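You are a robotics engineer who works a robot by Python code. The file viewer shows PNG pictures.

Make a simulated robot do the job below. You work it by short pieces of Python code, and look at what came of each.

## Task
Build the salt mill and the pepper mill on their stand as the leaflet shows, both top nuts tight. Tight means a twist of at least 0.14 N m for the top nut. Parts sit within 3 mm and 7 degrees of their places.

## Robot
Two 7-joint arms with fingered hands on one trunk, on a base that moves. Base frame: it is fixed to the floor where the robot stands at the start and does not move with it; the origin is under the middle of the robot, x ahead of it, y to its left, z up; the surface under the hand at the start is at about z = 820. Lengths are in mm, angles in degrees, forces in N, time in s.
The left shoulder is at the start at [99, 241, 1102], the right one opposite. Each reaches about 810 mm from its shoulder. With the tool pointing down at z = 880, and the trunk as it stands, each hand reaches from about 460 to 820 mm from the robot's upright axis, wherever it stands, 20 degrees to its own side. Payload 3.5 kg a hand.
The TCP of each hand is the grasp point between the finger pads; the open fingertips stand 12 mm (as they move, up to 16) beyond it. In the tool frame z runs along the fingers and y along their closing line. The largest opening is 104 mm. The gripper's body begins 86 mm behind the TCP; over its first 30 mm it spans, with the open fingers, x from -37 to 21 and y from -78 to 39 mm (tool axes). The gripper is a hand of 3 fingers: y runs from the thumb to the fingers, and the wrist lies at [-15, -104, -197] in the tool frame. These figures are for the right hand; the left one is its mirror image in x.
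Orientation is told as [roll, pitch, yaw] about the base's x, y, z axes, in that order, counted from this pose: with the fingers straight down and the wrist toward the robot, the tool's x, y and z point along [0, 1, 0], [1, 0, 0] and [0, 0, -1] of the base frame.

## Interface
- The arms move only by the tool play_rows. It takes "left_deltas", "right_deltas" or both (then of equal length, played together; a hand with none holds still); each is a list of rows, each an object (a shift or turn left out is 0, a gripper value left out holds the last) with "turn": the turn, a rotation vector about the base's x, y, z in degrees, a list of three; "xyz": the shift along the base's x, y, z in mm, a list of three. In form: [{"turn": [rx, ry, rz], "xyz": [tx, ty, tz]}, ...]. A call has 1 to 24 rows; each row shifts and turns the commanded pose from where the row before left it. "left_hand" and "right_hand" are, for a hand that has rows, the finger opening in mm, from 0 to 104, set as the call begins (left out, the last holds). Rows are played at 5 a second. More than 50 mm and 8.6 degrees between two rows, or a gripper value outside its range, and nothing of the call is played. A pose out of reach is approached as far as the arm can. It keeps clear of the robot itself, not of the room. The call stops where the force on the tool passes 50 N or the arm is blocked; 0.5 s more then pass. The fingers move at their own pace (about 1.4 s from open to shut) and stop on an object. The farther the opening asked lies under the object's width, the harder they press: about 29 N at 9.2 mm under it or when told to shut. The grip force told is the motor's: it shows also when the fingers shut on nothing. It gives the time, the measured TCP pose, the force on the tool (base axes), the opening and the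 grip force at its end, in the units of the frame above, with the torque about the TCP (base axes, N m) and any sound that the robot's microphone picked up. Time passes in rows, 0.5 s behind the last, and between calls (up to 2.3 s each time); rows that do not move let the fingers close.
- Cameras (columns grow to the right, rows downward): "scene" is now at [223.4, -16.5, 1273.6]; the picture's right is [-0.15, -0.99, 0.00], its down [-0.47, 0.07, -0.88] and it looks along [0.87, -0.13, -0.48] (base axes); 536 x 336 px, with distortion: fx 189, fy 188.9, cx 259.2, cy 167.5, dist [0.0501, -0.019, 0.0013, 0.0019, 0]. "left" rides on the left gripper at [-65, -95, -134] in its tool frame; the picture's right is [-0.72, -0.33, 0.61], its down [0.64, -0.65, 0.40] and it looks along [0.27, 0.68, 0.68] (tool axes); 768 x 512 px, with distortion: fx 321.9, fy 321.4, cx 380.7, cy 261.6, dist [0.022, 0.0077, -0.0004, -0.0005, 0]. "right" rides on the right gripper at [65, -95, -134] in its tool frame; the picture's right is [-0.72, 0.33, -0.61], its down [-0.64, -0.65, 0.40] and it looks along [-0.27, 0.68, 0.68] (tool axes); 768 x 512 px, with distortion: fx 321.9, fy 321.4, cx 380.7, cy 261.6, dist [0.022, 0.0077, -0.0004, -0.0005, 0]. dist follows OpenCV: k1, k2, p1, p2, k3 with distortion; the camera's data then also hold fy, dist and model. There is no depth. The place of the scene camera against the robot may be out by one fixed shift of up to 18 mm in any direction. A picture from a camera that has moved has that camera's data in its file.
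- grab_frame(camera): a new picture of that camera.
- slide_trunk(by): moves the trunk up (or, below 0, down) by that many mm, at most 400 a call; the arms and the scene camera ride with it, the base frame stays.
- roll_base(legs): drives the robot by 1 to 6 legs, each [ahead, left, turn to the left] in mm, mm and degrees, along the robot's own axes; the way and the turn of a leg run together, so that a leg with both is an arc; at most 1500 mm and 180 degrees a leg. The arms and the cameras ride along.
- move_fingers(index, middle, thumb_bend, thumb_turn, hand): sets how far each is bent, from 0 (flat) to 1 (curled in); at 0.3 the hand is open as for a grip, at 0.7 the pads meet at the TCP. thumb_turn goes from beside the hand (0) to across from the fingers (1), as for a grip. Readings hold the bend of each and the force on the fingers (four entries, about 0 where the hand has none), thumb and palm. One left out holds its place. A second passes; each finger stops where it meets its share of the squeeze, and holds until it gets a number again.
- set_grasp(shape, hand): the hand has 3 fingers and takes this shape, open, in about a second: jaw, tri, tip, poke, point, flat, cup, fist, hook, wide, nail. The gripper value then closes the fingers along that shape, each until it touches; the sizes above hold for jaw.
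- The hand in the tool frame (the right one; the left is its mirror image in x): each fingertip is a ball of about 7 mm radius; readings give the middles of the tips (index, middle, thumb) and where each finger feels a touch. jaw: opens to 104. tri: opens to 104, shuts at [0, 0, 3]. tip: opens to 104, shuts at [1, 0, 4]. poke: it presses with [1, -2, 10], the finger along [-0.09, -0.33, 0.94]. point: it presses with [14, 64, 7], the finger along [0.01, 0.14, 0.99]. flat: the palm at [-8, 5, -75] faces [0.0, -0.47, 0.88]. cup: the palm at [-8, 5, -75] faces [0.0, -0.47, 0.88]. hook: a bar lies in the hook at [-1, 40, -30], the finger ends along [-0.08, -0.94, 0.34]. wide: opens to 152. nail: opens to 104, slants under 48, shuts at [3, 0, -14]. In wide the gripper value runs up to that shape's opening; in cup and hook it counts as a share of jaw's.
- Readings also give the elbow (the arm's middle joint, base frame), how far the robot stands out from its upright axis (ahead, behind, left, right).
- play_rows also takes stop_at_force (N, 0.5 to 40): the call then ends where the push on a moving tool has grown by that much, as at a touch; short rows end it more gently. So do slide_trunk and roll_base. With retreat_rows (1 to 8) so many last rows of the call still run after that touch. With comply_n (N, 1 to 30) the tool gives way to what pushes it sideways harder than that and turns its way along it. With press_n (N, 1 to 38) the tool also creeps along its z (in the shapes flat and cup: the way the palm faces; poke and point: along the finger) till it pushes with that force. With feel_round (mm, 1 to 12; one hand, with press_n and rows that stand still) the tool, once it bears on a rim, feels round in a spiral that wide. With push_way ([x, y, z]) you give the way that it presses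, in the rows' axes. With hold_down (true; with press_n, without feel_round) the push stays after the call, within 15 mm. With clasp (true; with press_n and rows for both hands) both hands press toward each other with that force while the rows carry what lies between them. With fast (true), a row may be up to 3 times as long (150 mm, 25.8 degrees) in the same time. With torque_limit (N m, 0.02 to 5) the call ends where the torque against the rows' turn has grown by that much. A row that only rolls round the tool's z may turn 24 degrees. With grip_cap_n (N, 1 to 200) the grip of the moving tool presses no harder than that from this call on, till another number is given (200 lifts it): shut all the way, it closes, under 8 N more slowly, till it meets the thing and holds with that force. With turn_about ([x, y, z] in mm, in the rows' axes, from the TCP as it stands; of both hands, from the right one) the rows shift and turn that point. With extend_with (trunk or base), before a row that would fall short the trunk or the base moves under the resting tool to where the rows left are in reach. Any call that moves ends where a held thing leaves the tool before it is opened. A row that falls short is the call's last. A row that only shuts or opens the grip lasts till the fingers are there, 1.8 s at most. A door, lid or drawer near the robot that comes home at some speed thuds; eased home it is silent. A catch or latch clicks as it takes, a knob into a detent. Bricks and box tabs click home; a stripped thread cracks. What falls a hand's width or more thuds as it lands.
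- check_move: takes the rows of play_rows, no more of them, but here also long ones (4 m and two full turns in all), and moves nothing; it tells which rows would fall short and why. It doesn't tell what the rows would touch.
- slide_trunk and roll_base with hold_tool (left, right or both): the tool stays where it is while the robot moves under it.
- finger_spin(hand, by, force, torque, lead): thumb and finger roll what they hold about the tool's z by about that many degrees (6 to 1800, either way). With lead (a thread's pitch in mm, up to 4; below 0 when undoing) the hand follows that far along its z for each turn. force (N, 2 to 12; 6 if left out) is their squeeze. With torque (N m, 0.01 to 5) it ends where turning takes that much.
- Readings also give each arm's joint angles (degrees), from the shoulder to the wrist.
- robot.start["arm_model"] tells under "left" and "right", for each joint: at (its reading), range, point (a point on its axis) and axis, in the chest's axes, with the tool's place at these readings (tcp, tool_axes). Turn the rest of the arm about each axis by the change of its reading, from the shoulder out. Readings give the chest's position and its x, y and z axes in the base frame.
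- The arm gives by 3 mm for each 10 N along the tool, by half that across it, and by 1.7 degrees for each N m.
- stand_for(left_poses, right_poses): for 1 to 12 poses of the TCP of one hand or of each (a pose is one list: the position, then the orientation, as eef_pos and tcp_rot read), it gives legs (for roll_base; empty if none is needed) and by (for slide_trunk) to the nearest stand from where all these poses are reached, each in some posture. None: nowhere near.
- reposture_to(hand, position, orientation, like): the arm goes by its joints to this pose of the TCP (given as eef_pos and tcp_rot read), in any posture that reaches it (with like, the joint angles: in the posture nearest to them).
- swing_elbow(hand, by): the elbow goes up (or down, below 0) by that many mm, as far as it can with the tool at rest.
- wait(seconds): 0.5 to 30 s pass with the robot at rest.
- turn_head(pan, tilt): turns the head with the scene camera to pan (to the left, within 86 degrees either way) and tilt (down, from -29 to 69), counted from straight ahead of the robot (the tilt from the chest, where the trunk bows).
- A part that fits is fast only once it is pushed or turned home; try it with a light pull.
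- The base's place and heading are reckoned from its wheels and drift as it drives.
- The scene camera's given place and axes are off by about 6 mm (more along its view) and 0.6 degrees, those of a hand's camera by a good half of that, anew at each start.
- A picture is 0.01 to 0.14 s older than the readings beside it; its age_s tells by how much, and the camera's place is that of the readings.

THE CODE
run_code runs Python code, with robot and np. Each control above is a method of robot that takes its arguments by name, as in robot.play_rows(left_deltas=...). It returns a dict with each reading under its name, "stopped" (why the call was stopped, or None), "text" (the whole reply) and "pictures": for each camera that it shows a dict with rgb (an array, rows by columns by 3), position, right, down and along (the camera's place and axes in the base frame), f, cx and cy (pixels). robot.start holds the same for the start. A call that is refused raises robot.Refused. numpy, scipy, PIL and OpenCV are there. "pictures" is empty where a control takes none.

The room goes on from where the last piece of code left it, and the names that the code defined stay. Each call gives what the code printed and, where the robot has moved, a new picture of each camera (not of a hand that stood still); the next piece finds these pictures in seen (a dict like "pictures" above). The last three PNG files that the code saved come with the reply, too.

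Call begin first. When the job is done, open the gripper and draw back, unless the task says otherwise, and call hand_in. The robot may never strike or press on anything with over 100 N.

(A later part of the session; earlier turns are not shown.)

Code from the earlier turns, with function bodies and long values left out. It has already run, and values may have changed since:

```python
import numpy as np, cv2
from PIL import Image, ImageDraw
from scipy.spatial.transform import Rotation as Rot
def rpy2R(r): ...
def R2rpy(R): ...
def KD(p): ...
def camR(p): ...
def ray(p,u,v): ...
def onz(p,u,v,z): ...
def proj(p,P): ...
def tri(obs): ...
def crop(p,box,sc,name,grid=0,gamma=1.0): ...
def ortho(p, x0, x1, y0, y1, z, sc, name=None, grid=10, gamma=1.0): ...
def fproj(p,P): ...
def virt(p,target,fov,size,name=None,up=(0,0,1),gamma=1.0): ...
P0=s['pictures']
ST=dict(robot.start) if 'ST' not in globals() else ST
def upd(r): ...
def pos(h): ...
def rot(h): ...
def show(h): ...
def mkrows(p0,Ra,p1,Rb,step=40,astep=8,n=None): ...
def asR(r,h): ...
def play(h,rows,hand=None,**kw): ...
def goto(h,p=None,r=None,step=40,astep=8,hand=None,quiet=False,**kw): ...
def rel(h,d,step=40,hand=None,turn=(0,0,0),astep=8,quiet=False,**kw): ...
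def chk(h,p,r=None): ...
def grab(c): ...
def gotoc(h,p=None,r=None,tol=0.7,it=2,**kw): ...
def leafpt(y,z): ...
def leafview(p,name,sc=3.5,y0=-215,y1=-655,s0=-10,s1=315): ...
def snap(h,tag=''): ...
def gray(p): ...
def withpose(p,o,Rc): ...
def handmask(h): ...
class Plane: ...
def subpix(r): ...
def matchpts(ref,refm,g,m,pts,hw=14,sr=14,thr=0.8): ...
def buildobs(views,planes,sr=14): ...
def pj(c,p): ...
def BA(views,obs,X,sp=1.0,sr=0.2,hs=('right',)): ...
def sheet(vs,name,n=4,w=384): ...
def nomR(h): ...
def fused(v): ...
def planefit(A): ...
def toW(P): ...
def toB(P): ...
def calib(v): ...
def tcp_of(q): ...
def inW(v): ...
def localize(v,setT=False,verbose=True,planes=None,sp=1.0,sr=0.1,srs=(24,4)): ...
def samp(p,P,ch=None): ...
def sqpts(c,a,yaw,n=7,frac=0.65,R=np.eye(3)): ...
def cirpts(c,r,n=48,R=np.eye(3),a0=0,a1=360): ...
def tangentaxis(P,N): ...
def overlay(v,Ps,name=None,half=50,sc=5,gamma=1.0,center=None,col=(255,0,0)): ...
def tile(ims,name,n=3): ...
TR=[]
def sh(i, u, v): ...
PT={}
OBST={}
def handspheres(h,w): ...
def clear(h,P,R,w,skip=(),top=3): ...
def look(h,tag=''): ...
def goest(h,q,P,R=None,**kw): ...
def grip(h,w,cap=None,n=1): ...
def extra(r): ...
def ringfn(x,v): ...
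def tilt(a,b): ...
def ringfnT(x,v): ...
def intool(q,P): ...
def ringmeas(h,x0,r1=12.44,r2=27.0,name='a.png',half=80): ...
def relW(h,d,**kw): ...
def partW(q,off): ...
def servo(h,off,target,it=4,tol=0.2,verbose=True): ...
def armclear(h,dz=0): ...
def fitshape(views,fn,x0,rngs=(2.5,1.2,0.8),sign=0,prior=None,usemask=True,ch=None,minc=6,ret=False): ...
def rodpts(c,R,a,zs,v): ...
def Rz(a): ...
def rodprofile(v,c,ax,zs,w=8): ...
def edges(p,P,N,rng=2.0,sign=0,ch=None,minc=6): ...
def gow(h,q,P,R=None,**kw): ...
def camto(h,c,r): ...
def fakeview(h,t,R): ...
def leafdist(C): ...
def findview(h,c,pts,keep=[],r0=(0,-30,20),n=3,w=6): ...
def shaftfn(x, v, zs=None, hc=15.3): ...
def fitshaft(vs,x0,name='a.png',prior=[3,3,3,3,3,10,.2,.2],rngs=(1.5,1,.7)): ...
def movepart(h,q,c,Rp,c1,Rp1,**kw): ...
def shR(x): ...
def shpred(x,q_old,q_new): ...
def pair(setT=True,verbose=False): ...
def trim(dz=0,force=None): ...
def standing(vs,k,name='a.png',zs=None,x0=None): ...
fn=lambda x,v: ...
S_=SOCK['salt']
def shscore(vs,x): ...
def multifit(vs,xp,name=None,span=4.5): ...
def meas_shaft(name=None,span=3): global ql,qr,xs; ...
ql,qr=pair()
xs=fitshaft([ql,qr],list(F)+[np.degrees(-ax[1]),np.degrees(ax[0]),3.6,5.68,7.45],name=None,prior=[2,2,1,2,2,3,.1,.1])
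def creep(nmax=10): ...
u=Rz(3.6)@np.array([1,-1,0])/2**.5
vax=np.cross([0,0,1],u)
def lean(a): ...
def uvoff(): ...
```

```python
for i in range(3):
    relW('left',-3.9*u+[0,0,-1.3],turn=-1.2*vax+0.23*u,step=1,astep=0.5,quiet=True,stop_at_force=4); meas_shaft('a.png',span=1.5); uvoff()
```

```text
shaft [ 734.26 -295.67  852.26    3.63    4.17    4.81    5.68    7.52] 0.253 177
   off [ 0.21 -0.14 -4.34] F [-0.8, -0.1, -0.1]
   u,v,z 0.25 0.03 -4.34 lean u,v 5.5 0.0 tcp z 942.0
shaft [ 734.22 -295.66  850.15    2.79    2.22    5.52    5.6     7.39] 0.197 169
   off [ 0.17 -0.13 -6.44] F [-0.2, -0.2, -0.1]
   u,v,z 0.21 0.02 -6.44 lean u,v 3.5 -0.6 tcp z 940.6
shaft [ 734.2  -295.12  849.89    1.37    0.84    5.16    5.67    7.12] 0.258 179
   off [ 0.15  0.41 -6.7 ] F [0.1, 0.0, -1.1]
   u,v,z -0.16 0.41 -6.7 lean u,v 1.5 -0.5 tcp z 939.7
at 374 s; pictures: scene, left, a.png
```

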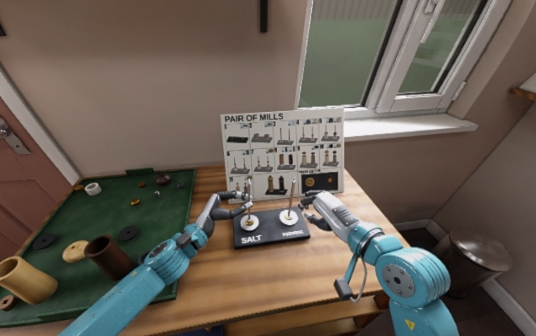

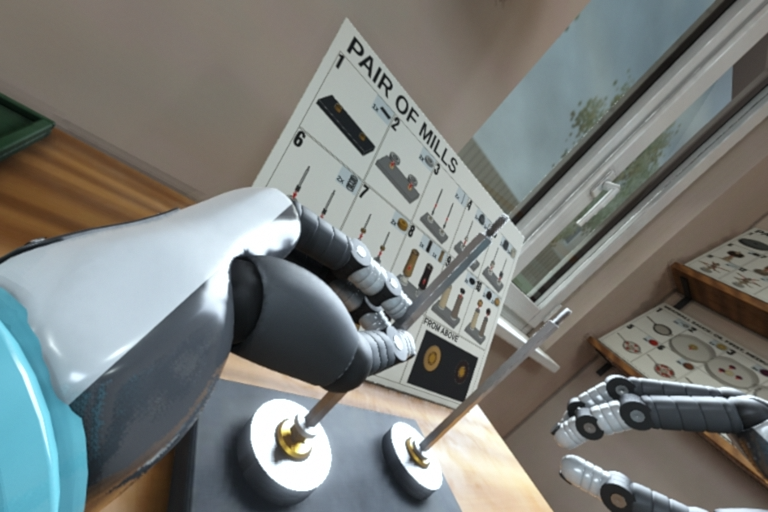

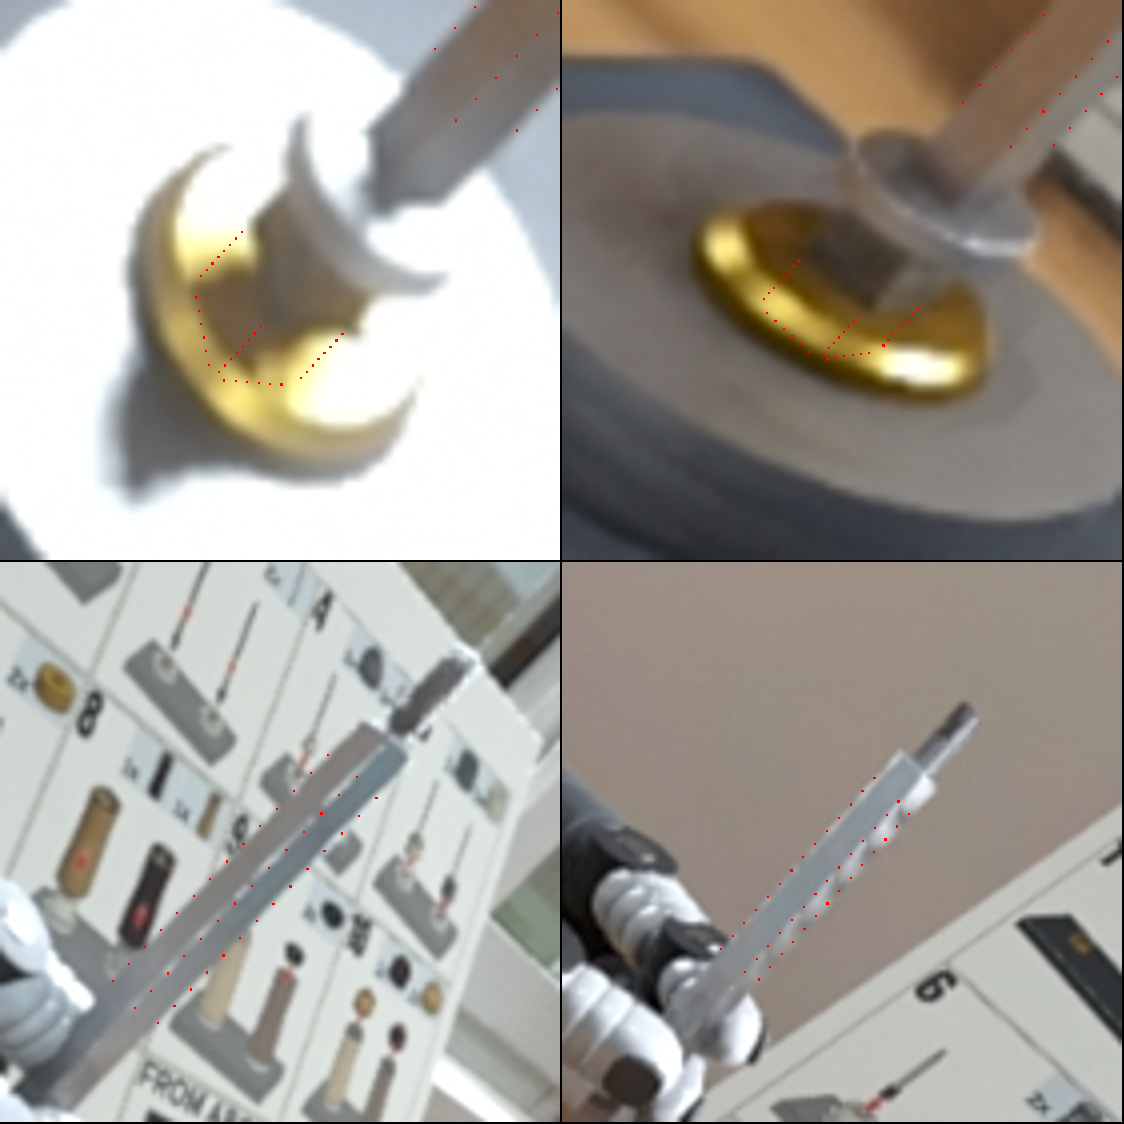

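```python
print(armclear('left',-7))
relW('left',-1.8*u+[0,0,-7.5],step=1,stop_at_force=3)
r=grip('left',36,n=3); print(extra(r))
rel('left',-30*rot('left')[:,2]+[0,0,20],step=8)
ql,qr=pair(); standing([ql,qr],'salt',name=None)
a=virt(ql,S_[:3],14,(600,600),gamma=0.8); b=virt(qr,S_[:3],12,(600,600),gamma=0.8); tile([a['rgb'],b['rgb']],'b.png')
```

```text
([(20, 'washA'), (29, 'coneW')], array([397.73,  70.67, 917.26]))
left t 375.9 pos [738.7, -295.0, 931.6] rot [-89.1, -8.7, 8.2] F [-0.4, -0.3, -0.4] T [-0.02, -0.02, 0.0] w 0.4 gf 17.9 J [25.5, 23.2, -43.0, 94.9, -26.3, 4.4, 137.6]
grip 35.2 gf 0.0 ff [0.0, 0.1, 0.0, 0.1, 0.0, 0.1] F [0.0, 0.2, 0.1] [[-7.9, 24.4, 3.6], [9.6, 24.7, 3.6], [-0.4, -25.9, 3.3]]
['left_mean force: [-0.01, -0.02, -0.06]', 'right_mean force: [-0.11, 0.02, 0.13]', "left joints allow a turn about the tool's z of: [90.0, -70.0]"]
left t 379.2 pos [733.7, -265.2, 951.7] rot [-89.0, -8.7, 8.2] F [-0.4, 0.2, -0.2] T [0.01, 0.01, 0.03] w 35.2 gf 0.1 J [25.9, 30.2, -43.1, 101.0, -23.2, 2.6, 139.8]
salt [ 734.35 -295.45   -0.07   -0.18    3.41    5.74] 0.198 198 top [ 733.85 -295.25 1014.09]
at 380 s; pictures: scene, left, b.png
```

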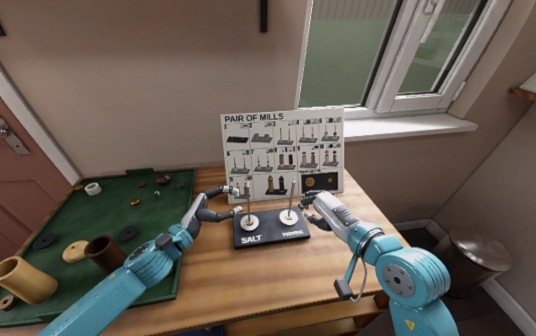

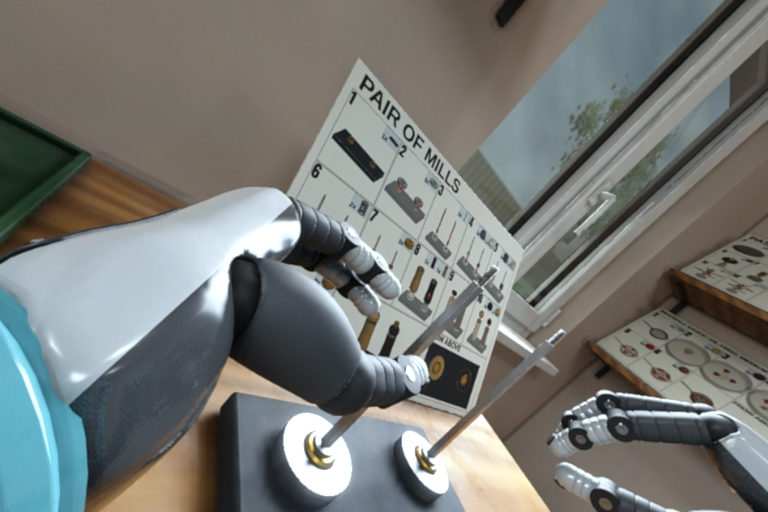

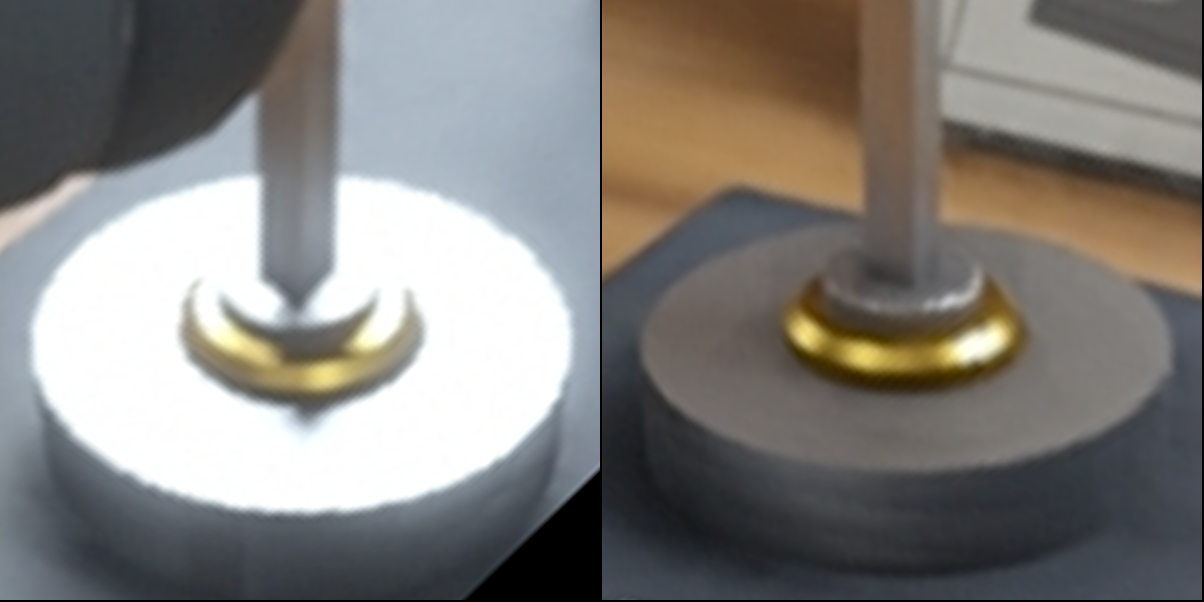

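```python
OBST['shS']=(734,-295.5,5,1016)
goto('left',toB([720,-230,1060]),None,step=30,quiet=True); print(armclear('left'))
print(chk('left',toB([680,-200,1060]),[0,0,0])[:200])
goto('left',toB([680,-200,1060]),[0,0,0],hand=24); print(armclear('left'))
goto('right',toB([640,-450,1100]),[0,-40,50])
qr=localize(snap('right'),verbose=False); ql=localize(snap('left'),verbose=False)
p0,Rt=tcp_of(ql)
pl=Plane(p0,Rt[:,1],-Rt[:,2],-130,90,-30,170,4)
def planeimg(v,pl,grid=20):
    C,Rr=np.meshgrid(np.arange(pl.W),np.arange(pl.H)); uv=fproj(v,pl.P(C,Rr).reshape(-1,3)).reshape(pl.H,pl.W,2).astype(np.float32)
    im=Image.fromarray((255*(cv2.remap(v['rgb'],uv[...,0],uv[...,1],cv2.INTER_CUBIC)/255.)**0.7).astype(np.uint8)); d=ImageDraw.Draw(im)
    for a in np.arange(np.ceil(pl.u0/grid)*grid,pl.u1,grid):
        d.text(((a-pl.u0)*pl.sc,2),'%g'%a,fill='yellow')
        for b in np.arange(np.ceil(pl.v0/grid)*grid,pl.v1,grid):
            X_,Y_=(a-pl.u0)*pl.sc,(pl.v1-b)*pl.sc; d.ellipse([X_-1,Y_-1,X_+1,Y_+1],fill='red' if a==0 else 'cyan')
    for b in np.arange(np.ceil(pl.v0/grid)*grid,pl.v1,grid): d.text((2,(pl.v1-b)*pl.sc),'%g'%b,fill='yellow')
    return im
planeimg(qr,pl).save('a.png'); print(Rt.T@(qr['position']-p0))
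```

```text
([(59, 'bodyD'), (106, 'bodyL')], array([ 414.3 ,  169.46, 1002.85]))
every row is in reach
left fingertips at the last pose, as now bent (base frame): [[708.0, -211.0, 1056.0], [708.0, -194.0, 1056.0], [657.0, -203.0, 1057.0]]
left t 383.7 pos [681.1, -202.9, 1058.6] rot [-0.1, 0.1, -0.1] F [0.0, -0.8, -0.4] T [0.02, 0.0, -0.01] w 24.6 gf 0.1 J [121.1, 30.3, -99.9, 121.5, 70.7, -82.3, 93.8]
([(255, 'shS'), (292, 'bodyD')], array([ 539.9 ,   87.98, 1287.75]))
right t 384.9 pos [642.8, -454.3, 1095.5] rot [-0.5, -39.9, 50.6] F [-0.6, -0.1, 0.5] T [-0.01, -0.02, 0.04] w 3.2 gf 0.1 J [27.5, 18.9, 16.6, 138.5, -106.6, 87.3, 166.5]
[-328.75 -185.03  -77.59]
at 386 s; pictures: scene, right, left, a.png
```

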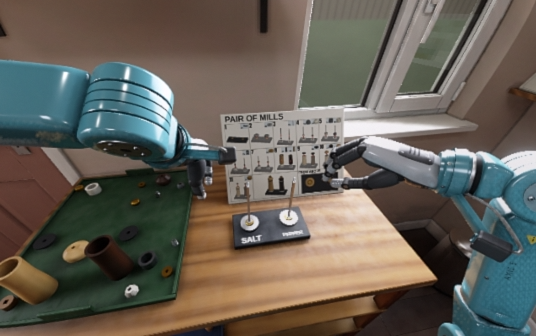

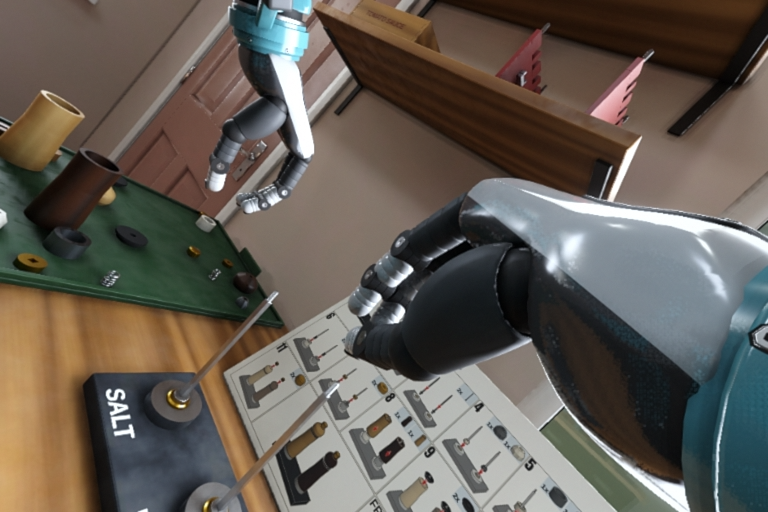

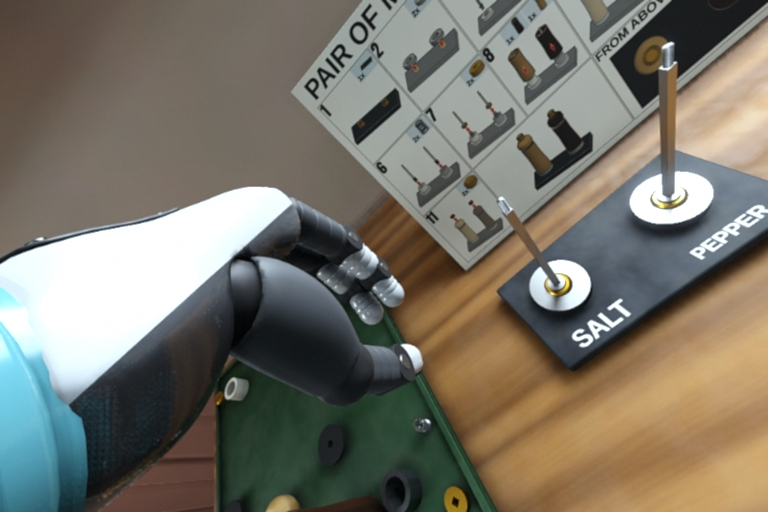

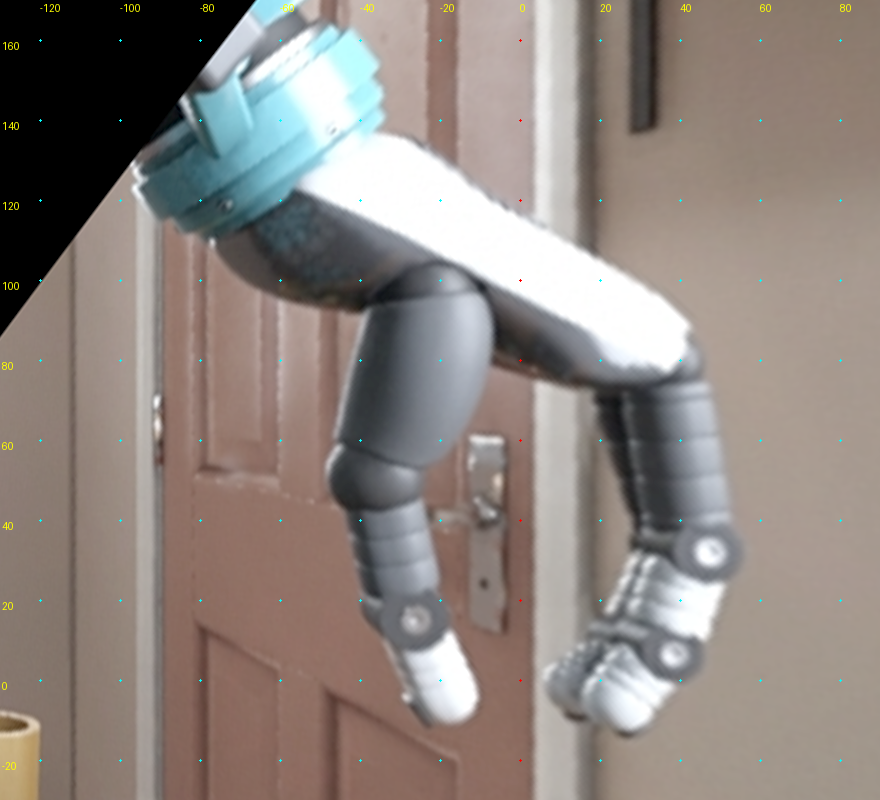

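```python
print('shelf corner',tri([(P0['scene'],356,7),(qr,640,137)]))
c=PT['coneW'][:3].copy(); c[2]=840.5
for yaw in (-20,-30,-40,-50,-60,-70,-80): print(yaw,clear('left',c,[0,0,yaw],38,skip=('coneW',)),chk('left',toB(c),[0,0,yaw])[:100].split('\n')[0])
ortho(TR[8],571.6,611.6,-36.8,3.2,836,15,'a.png',grid=5)
```

```text
shelf corner (array([ 894.88, -402.69, 1415.77]), [3.35, 3.35])
-20 [(2.1, 'bodyD', 19), (7.4, 'grD', 2), (33.1, 'washA', 7)] every row is in reach
-30 [(4.3, 'bodyD', 19), (6.7, 'grD', 2), (30.2, 'washA', 7)] every row is in reach
-40 [(6.8, 'bodyD', 19), (7.7, 'grD', 2), (28.5, 'washA', 7)] every row is in reach
-50 [(9.6, 'bodyD', 19), (10.5, 'grD', 2), (28.3, 'washA', 7)] every row is in reach
-60 [(6.7, 'bodyD', 18), (14.5, 'grD', 2), (29.4, 'washA', 7)] every row is in reach
-70 [(3.2, 'bodyD', 18), (19.5, 'grD', 2), (28.9, 'washA', 1)] every row is in reach
-80 [(-0.1, 'bodyD', 17), (24.6, 'grD', 1), (28.1, 'washA', 1)] every row is in reach
at 386 s; pictures: scene, a.png
```

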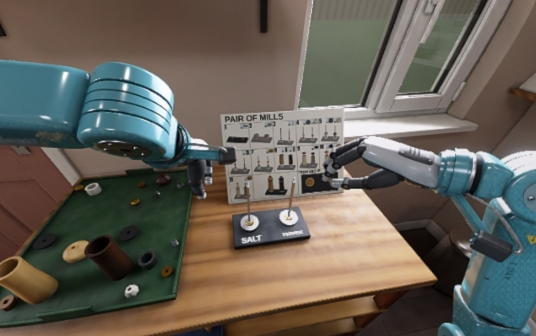

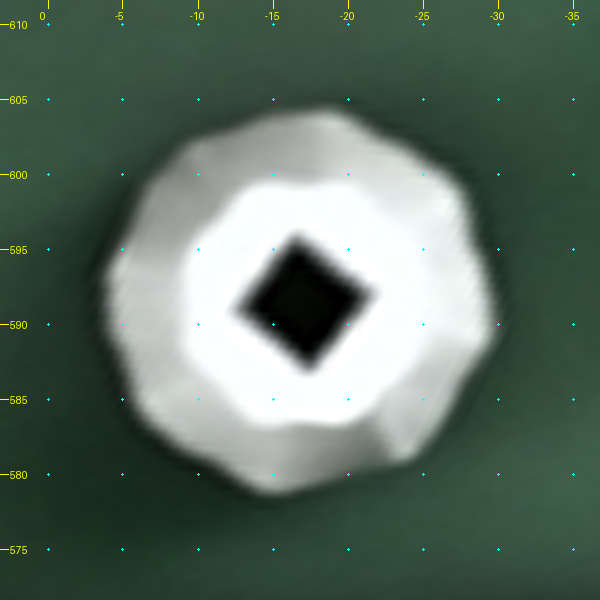

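```python
goto('right',toB([620,-480,1060]),[0,-35,20],quiet=True)
localize(snap('left'),setT=True,verbose=False)
Rp=rpy2R([0,0,-48])
goto('left',toB(c+[0,0,220]),Rp,hand=36,quiet=True)
goto('left',toB(c+[0,0,120]),Rp,quiet=True,step=25); V=[inW(snap('left'))]
goto('left',toB(c+[-3,-3,40]),Rp,step=15,stop_at_force=3); q=inW(snap('left')); print(armclear('left',-40))
def sqfit(vs,x0,prior=[3,3,.1,.15,5],name='a.png',half=40):
    fn=lambda x,v:sqpts(x[:3],x[3],x[4]); x,r_,n_=fitshape(vs,fn,x0,prior=prior,rngs=(2.5,1.5,1,.7),sign=1,usemask=False,minc=2)
    if name: tile([overlay(v,[fn(x,v)[0]],half=half,sc=6,gamma=0.8) for v in vs],name)
    print('sq',x,r_,n_); return x
x=sqfit([q],PT['coneW']); print(tcp_of(q)[0])
```

```text
left t 394.2 pos [591.5, -21.8, 881.5] rot [0.1, 0.1, -48.1] F [0.4, 0.3, -0.9] T [-0.01, 0.0, -0.05] w 35.2 gf 0.1 J [96.6, 82.8, -113.8, 132.0, 67.8, -34.9, 7.2]
([(84, 'bodyD'), (104, 'bodyL')], array([ 352.34,  259.46, 1151.56]))
sq [593.09 -17.24 844.8    6.4   51.92] 0.081 28
[590.84 -21.1  882.44]
at 395 s; pictures: scene, right, left, a.png
```

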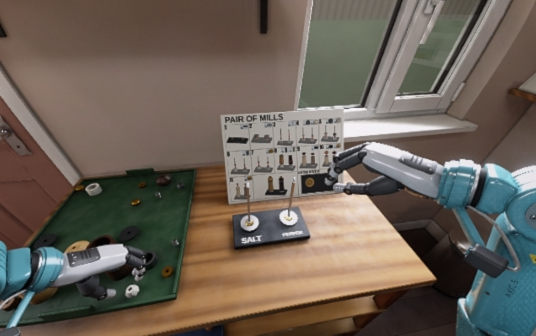

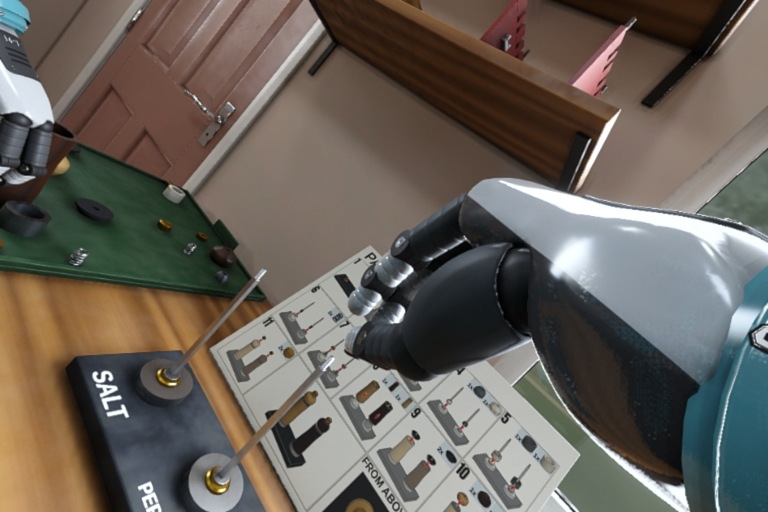

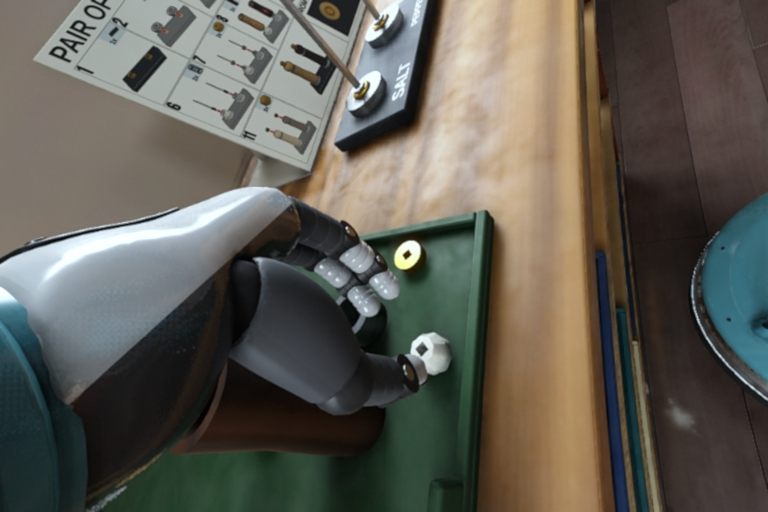

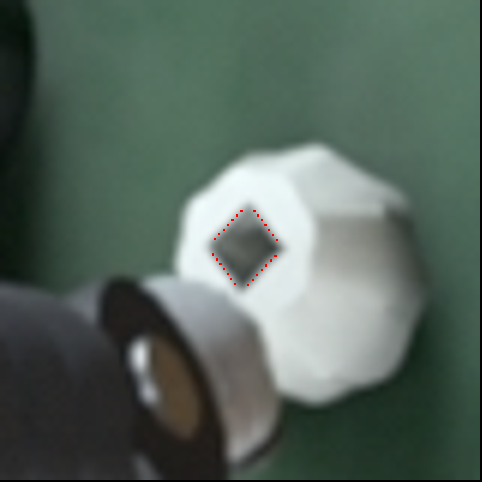

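```python
def descend(h,q,xy,R,z=840.3,dy=1.0):
    R=asR(R,h)
    gow(h,q,np.r_[xy[:2],858]+dy*R[:,1],R,step=6,stop_at_force=3); q=inW(snap(h)); print('at',tcp_of(q)[0]-np.r_[xy[:2],z]-dy*R[:,1])
    gow(h,q,np.r_[xy[:2],z+4]+dy*R[:,1],R,step=3,stop_at_force=3)
    r=rel(h,[0,0,-7],step=1,stop_at_force=2.0,quiet=True); q=inW(snap(h)); print('down',tcp_of(q)[0]-np.r_[xy[:2],z]-dy*R[:,1],ST[h+'_force'],ST[h+'_finger forces'],ST.get(h+'_touch') if h+'_touch' in r else None)
    return q
q=descend('left',q,x,Rp)
x=sqfit([q],x); print(intool(q,x))
```

```text
at [-0.69  0.47 16.83]
STOPPED: stopped in row 7 (left hand): the force on the tool changed by as much as was asked; the commanded pose now lies on the row's line, as far along as the tool got
down [0.59 0.91 0.55] [-0.1, -0.9, -0.2] [0.0, 0.0, 0.0, 0.1, 0.3, 0.0] [None, None, [-3.8, -29.0, 11.9]]
sq [592.25 -16.74 844.8    6.53  51.76] 0.038 28
[-1.36 -1.63 -3.96]
at 400 s; pictures: scene, left, a.png
```

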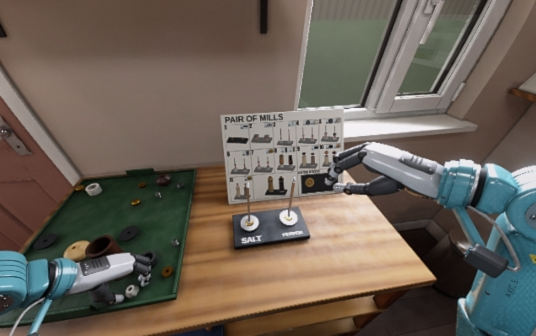

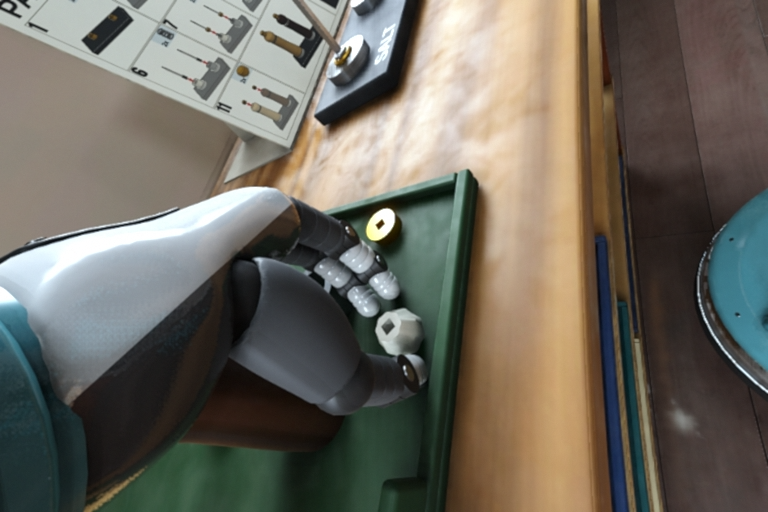

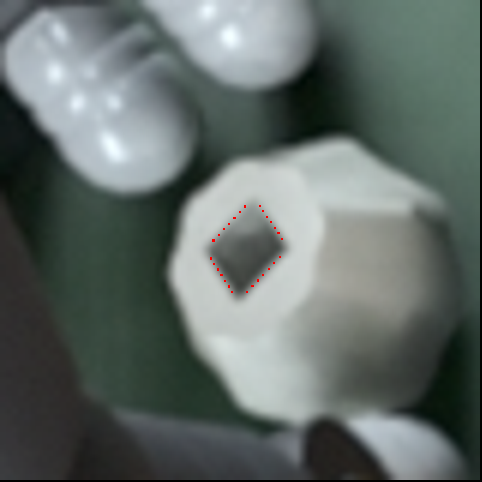

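```python
r=grip('left',0,cap=10,n=2); print(extra(r))
q=inW(snap('left')); x=sqfit([q],x,name=None); print(intool(q,x))
rel('left',[0,0,12],step=4); q=inW(snap('left')); print(ST['left_touch'],ST['left_finger forces'])
x2=sqfit([q],np.r_[partW(q,intool(q,x)*0+[-0.5,-1.3,-4]),x[3:]]); print(intool(q,x2))
```

```text
grip 18.7 gf 10.1 ff [4.1, 4.5, 0.0, 0.0, 8.7, 0.0] F [0.4, 0.3, 1.3] [[-7.9, 16.7, 3.1], [8.3, 13.7, 3.6], [0.0, -17.1, 2.7]]
['left_mean force: [0.07, 0.24, 0.9]', 'left_touch: [[-5.3, 11.6, 3.6], [4.7, 10.0, 3.8], [-1.4, -11.6, 4.6]]', 'right_mean force: [-0.16, 0.25, 0.07]', "left joints allow a turn about the tool's z of: [0.0, 0.0]"]
sq [593.44 -18.78 844.8    6.53  51.3 ] 0.069 28
[-1.87  0.77 -3.99]
left t 403.4 pos [594.2, -19.2, 851.8] rot [-0.3, -0.3, -47.7] F [0.5, 0.3, -0.8] T [0.02, -0.02, -0.01] w 18.8 gf 9.9 J [91.7, 80.7, -114.7, 128.2, 63.4, -29.8, 8.7]
[[-6.0, 12.3, 4.9], [6.0, 10.3, 3.4], [0.0, -11.8, 4.3]] [4.0, 4.0, 0.0, 0.0, 7.7, 0.0]
sq [591.84 -19.74 856.43   6.58  51.96] 0.075 28
[-2.06  0.62 -3.98]
at 404 s; pictures: scene, left, a.png
```

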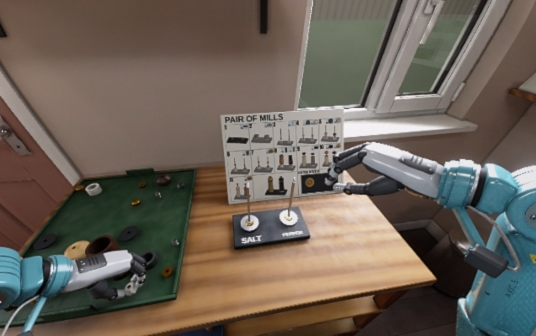

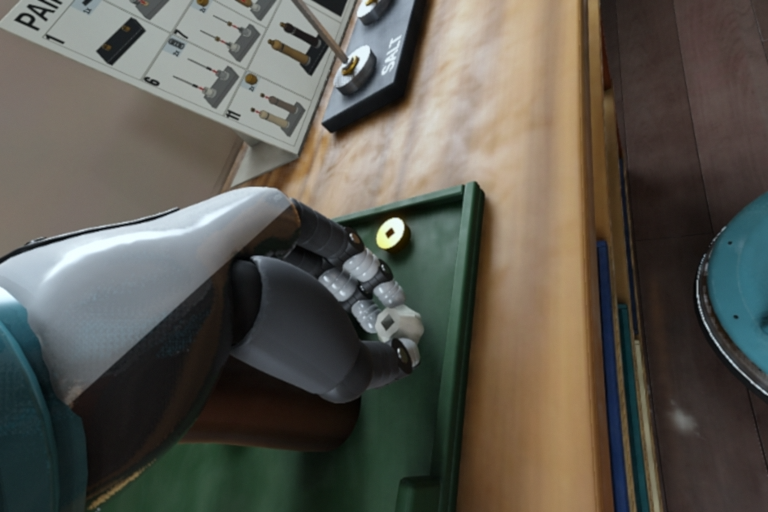

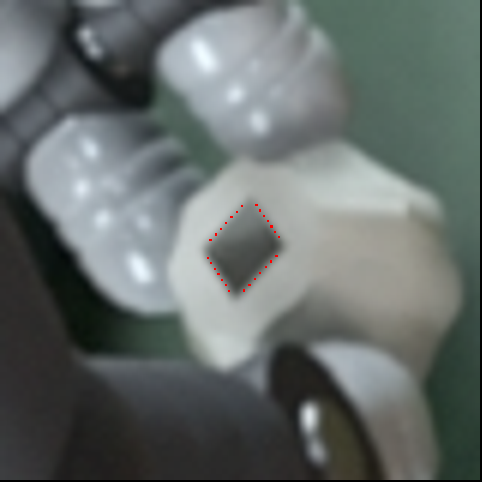

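```python
del OBST['coneW']; offp=intool(q,x2)
rel('left',[-3,-3,130],step=15,quiet=True)
goto('right',toB([683,-440,945]),[0,-40,20],step=25,quiet=True)
goto('left',toB([640,-150,1070]),[0,0,-25],quiet=True,step=30)
goto('left',toB([734,-295.5,1065]),[0,0,-6],step=25); print(armclear('left'))
ql,qr=pair(verbose=True); c=partW(ql,offp); print(c)
va=virt(ql,c-[0,0,8],18,(600,600),gamma=0.8); vb=virt(qr,c-[0,0,15],14,(600,600),gamma=0.8); tile([va['rgb'],vb['rgb']],'b.png'); Image.fromarray(qr['rgb']).save('a.png')
```

```text
left t 410.0 pos [736.5, -294.4, 1063.6] rot [-0.1, 0.0, -6.1] F [0.3, -0.4, 0.2] T [-0.01, -0.02, 0.0] w 16.5 gf 9.5 J [114.9, 14.1, -95.9, 98.5, 69.3, -79.1, 82.3]
([(214, 'shS'), (253, 'shP')], array([ 573.69,    7.6 , 1271.46]))
loc left n 218 med 0.07 d [ 0.1   0.8  -0.8   0.01 -0.02  0.13]
loc right n 133 med 0.10 d [-0.21 -0.37  0.19 -0.04 -0.11 -0.04]
[ 734.45 -295.67 1067.5 ]
at 410 s; pictures: scene, right, left, b.png, a.png
```

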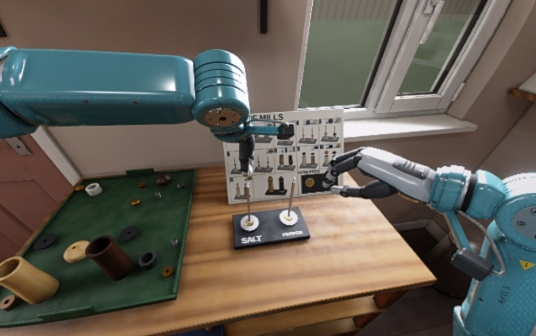

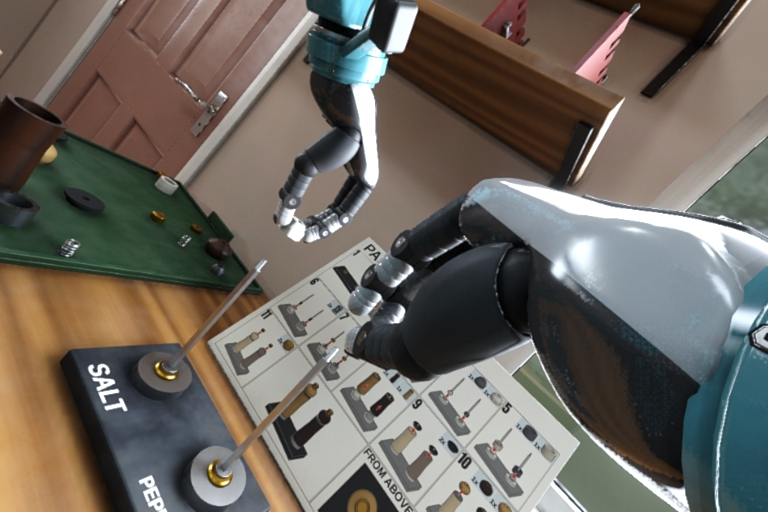

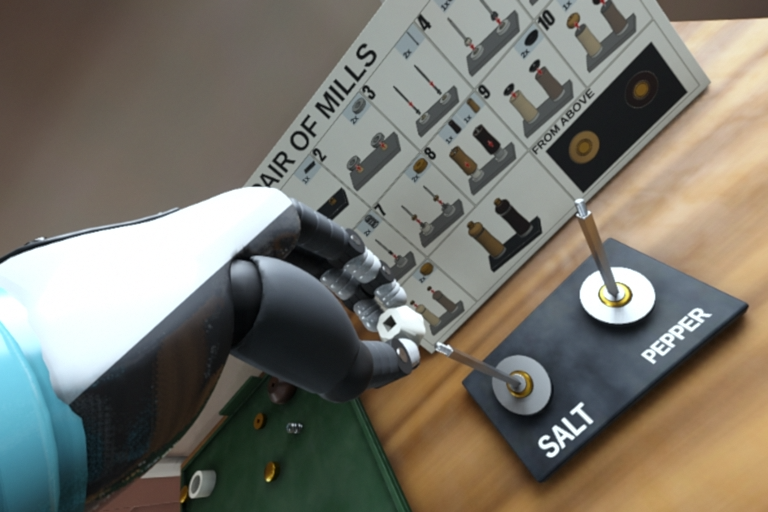

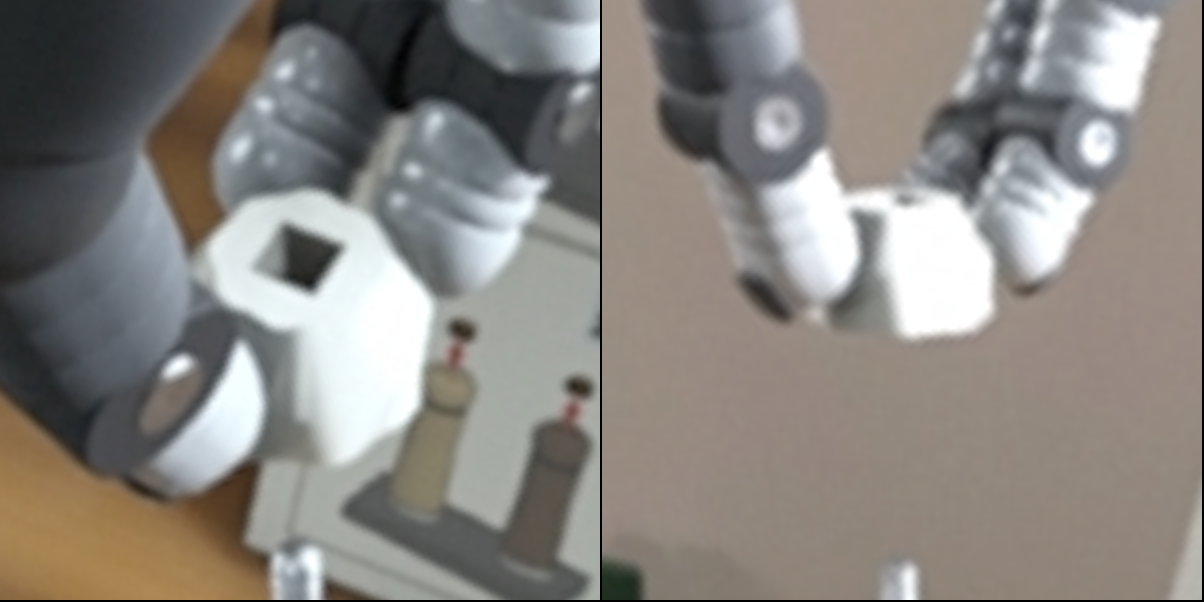

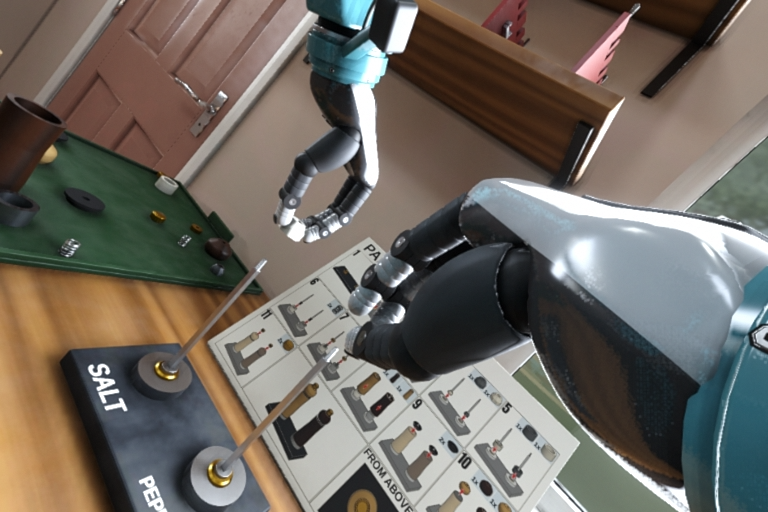

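```python
show('right'); print(ST['right_elbow'],qr['position']); print(chk('right',toB([683,-440,945]),[0,-40,20]))
```

```text
right t 410.5 pos [644.3, -458.2, 1078.8] rot [0.4, -38.7, 41.2] F [0.5, 0.0, 0.3] T [0.01, 0.0, 0.01] w 3.2 gf 0.0 J [21.8, 16.8, 16.3, 143.9, -116.9, 85.6, 169.9]
[376.7, -612.3, 914.3] [ 483.48 -513.21 1124.31]
every row is in reach
right fingertips at the last pose, as now bent (base frame): [[691.0, -431.0, 948.0], [698.0, -448.0, 948.0], [680.0, -445.0, 937.0]]
at 410 s; pictures: scene
```

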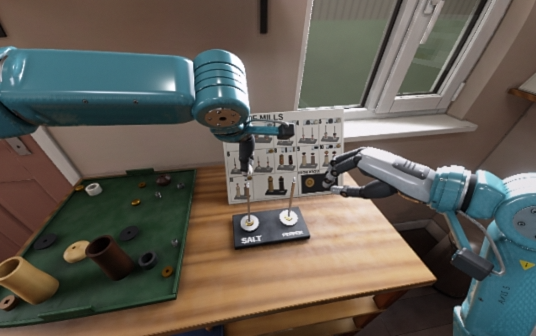

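```python
def upd(r):
    for k,v in r.items():
        if k not in('pictures',): ST[k]=v
    if r.get('stopped'): print('STOPPED:',r['stopped'][:60])
    for l in r.get('text','').split('\n'):
        if any(w in l.lower() for w in('short','sound','thud','click','crack','heard')): print('  !!',l[:220])
    return r
print(chk('right',[620,-760,1120],[0,-40,41]))
r=goto('right',[620,-760,1120],[0,-40,41]); print(extra(r))
```

```text
every row is in reach
right fingertips at the last pose, as now bent (base frame): [[623.0, -748.0, 1123.0], [635.0, -762.0, 1123.0], [617.0, -765.0, 1112.0]]
right t 412.5 pos [619.6, -760.8, 1120.4] rot [0.0, -40.4, 41.2] F [-0.7, 1.0, 0.6] T [-0.01, 0.0, -0.04] w 3.2 gf 0.1 J [20.4, 47.6, 51.5, 95.1, -75.9, 96.9, 138.7]
['left_touch: [[-7.3, 12.3, 6.3], [5.9, 9.3, 5.2], [-1.6, -11.8, 5.0]]', "right joints allow a turn about the tool's z of: [30.0, -70.0]"]
at 412 s; pictures: scene, right
```

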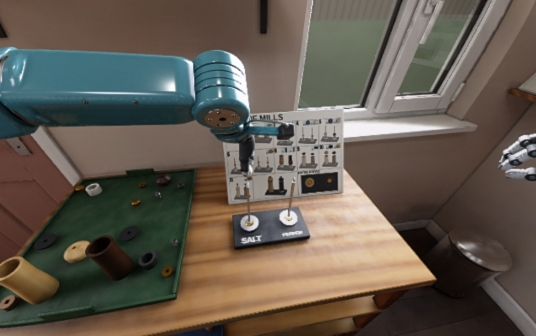

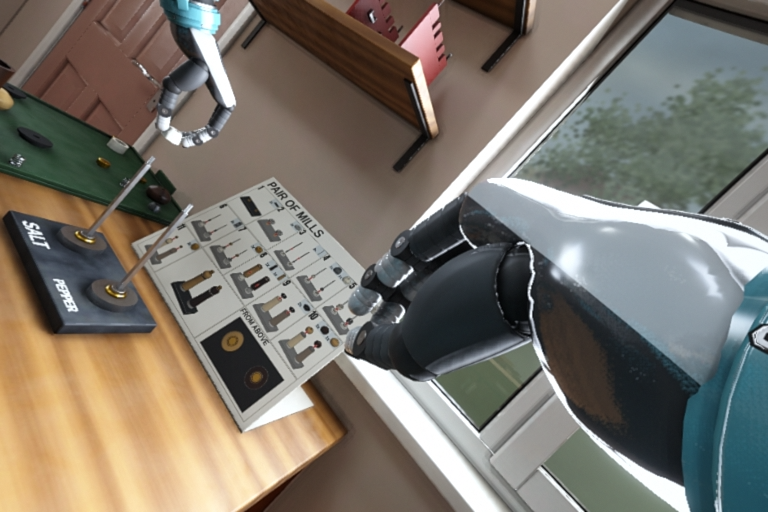

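```python
r=upd(robot.reposture_to(hand='right',position=[640,-760,1100],orientation=[0,-20,20],like=[55,60,-25,100,70,-65,5])); show('right'); print(ST['right_elbow'])
ql=localize(snap('left'),verbose=False); x=sqfit([ql],np.r_[partW(ql,offp),6.55,3.6]); print(intool(ql,x),ST['left_touch'])
for c in ([560,-480,1000],[600,-560,1000]):
  for o_ in findview('right',c,[[734,-295,880],[734,-295,1000],[734,-295,1060]],keep=[(741,-415,35,1020),(734,-295,90,1200)],r0=(0,-35,20),n=2): print(c,o_,chk('right',toB(o_[4]),o_[3])[:80].split('\n')[0])
```

```text
STOPPED: stopped (left hand): the held thing left the tool; the comma
  !! heard: thud
right t 417.6 pos [639.0, -760.0, 1099.8] rot [0.0, -20.1, 20.1] F [-0.1, 0.6, -0.4] T [0.0, -0.03, -0.02] w 3.2 gf 0.2 J [71.6, 111.2, -60.8, 110.4, 126.3, -38.0, -31.5]
[209.1, -809.4, 1239.7]
sq [ 735.33 -294.88 1067.35    6.6     8.41] 0.41 17
[-1.31  1.45 -3.99] [[-7.3, 12.3, 6.3], [5.9, 9.3, 5.2], [-1.6, -11.8, 5.0]]
[560, -480, 1000] (np.float64(32.82752211960509), np.float32(20.055), np.float64(0.55), [30, -40, 0], array([ 725.7 , -468.3 ,  947.85])) every row is in reach
[560, -480, 1000] (np.float64(21.715970791093177), np.float32(10.505), np.float64(0.52), [30, -50, 0], array([ 732.24, -468.3 ,  977.42])) every row is in reach
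[600, -560, 1000] (np.float64(70.34133684467541), np.float32(106.005), np.float64(0.47), [0, -50, 50], array([ 752.26, -476.7 ,  986.27])) every row is in reach
[600, -560, 1000] (np.float64(70.34133684467541), np.float32(63.03), np.float64(0.47), [30, -50, 20], array([ 757.85, -490.1 ,  977.42])) right hand would fall short: row 5, 6, 7, 8 (row 5: joint 5 at its end (1 is at
at 418 s; pictures: scene, right, left, a.png
```

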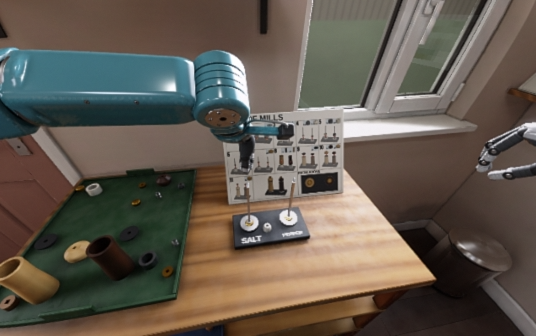

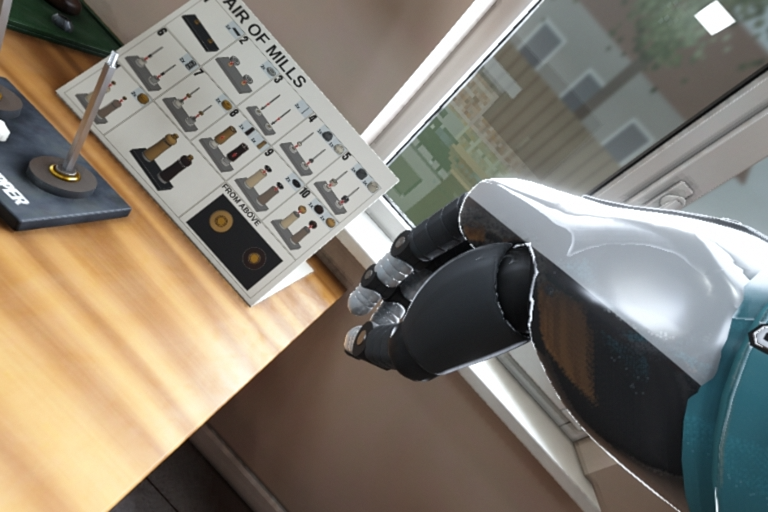

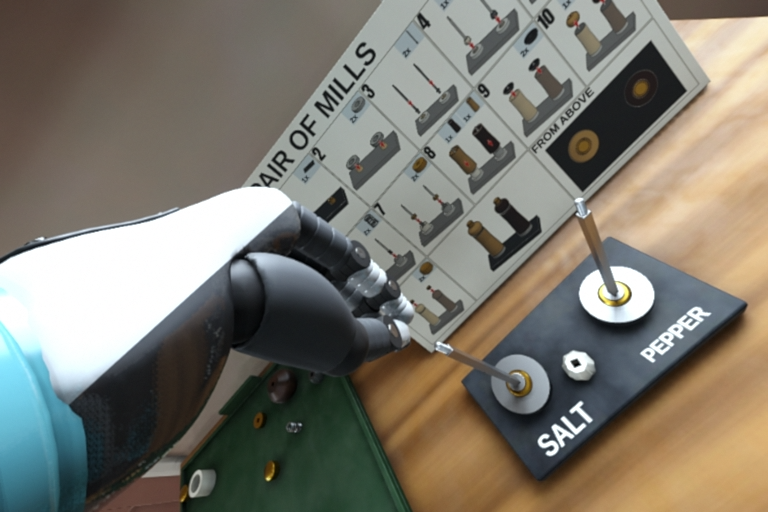

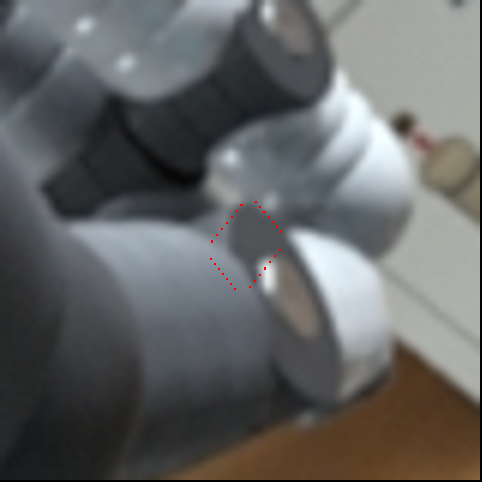

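```python
x,r_=tri([(ql,576,361),(ql,576,361)]) if False else (onz(ql,576,361,856.8),0); print(x)
best=None
for y0 in (0,22,45,67):
    xx=sqfit([ql],np.r_[x,6.45,y0],prior=[3,3,.1,.1,30],name=None); s_=edges(ql,*sqpts(xx[:3],xx[3],xx[4]),rng=0.3,sign=1)[2].mean()
    if best is None or s_>best[0]: best=(s_,xx)
PT['coneW']=best[1]; OBST['coneW']=(*best[1][:2],13,858); print(best)
goto('left',toB([640,-330,1110]),[0,0,0],hand=60,quiet=True)
upd(robot.set_grasp(shape='nail',hand='left')); grip('left',25,cap=200,n=2)
for o_ in findview('right',[600,-540,1100],[[640,-330,1100],[640,-330,1190]],keep=[(741,-415,35,1020),(640,-330,80,1400)],r0=(0,-35,50),n=3): print(o_,chk('right',toB(o_[4]),o_[3])[:80].split('\n')[0])
```

```text
[ 717.15 -348.37  856.8 ]
sq [ 716.57 -346.9   856.8     6.26  -15.23] 0.149 28
sq [ 716.57 -346.9   856.8     6.25  -14.8 ] 0.152 28
sq [ 716.57 -346.89  856.8     6.26   74.13] 0.15 28
sq [ 716.57 -346.9   856.8     6.26   75.22] 0.165 28
(np.float32(114.15129), array([ 716.57, -346.89,  856.8 ,    6.26,   74.13]))
grip 25.0 gf 0.1 ff [0.0, 0.0, 0.0, 0.0, 0.1, 0.0] F [-0.1, 0.8, 0.7] [[-1.8, 20.1, -13.3], [9.3, -3.8, -47.2], [-2.4, -20.8, -14.9]]
(np.float64(63.87480801557652), np.float32(74.49008), np.float64(0.24), [15, -50, 60], array([ 708.41, -405.44, 1078.68])) every row is in reach
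(np.float64(61.24063670411985), np.float32(73.53508), np.float64(0.19), [0, -50, 70], array([ 714.59, -409.64, 1086.27])) every row is in reach
(np.float64(59.41086608846014), np.float32(70.670074), np.float64(0.15), [0, -60, 60], array([ 735.45, -431.59, 1114.55])) right hand would fall short: row 6, 7, 8 (row 6: joint 5 at its end (1 is at the
at 423 s; pictures: scene, left
```

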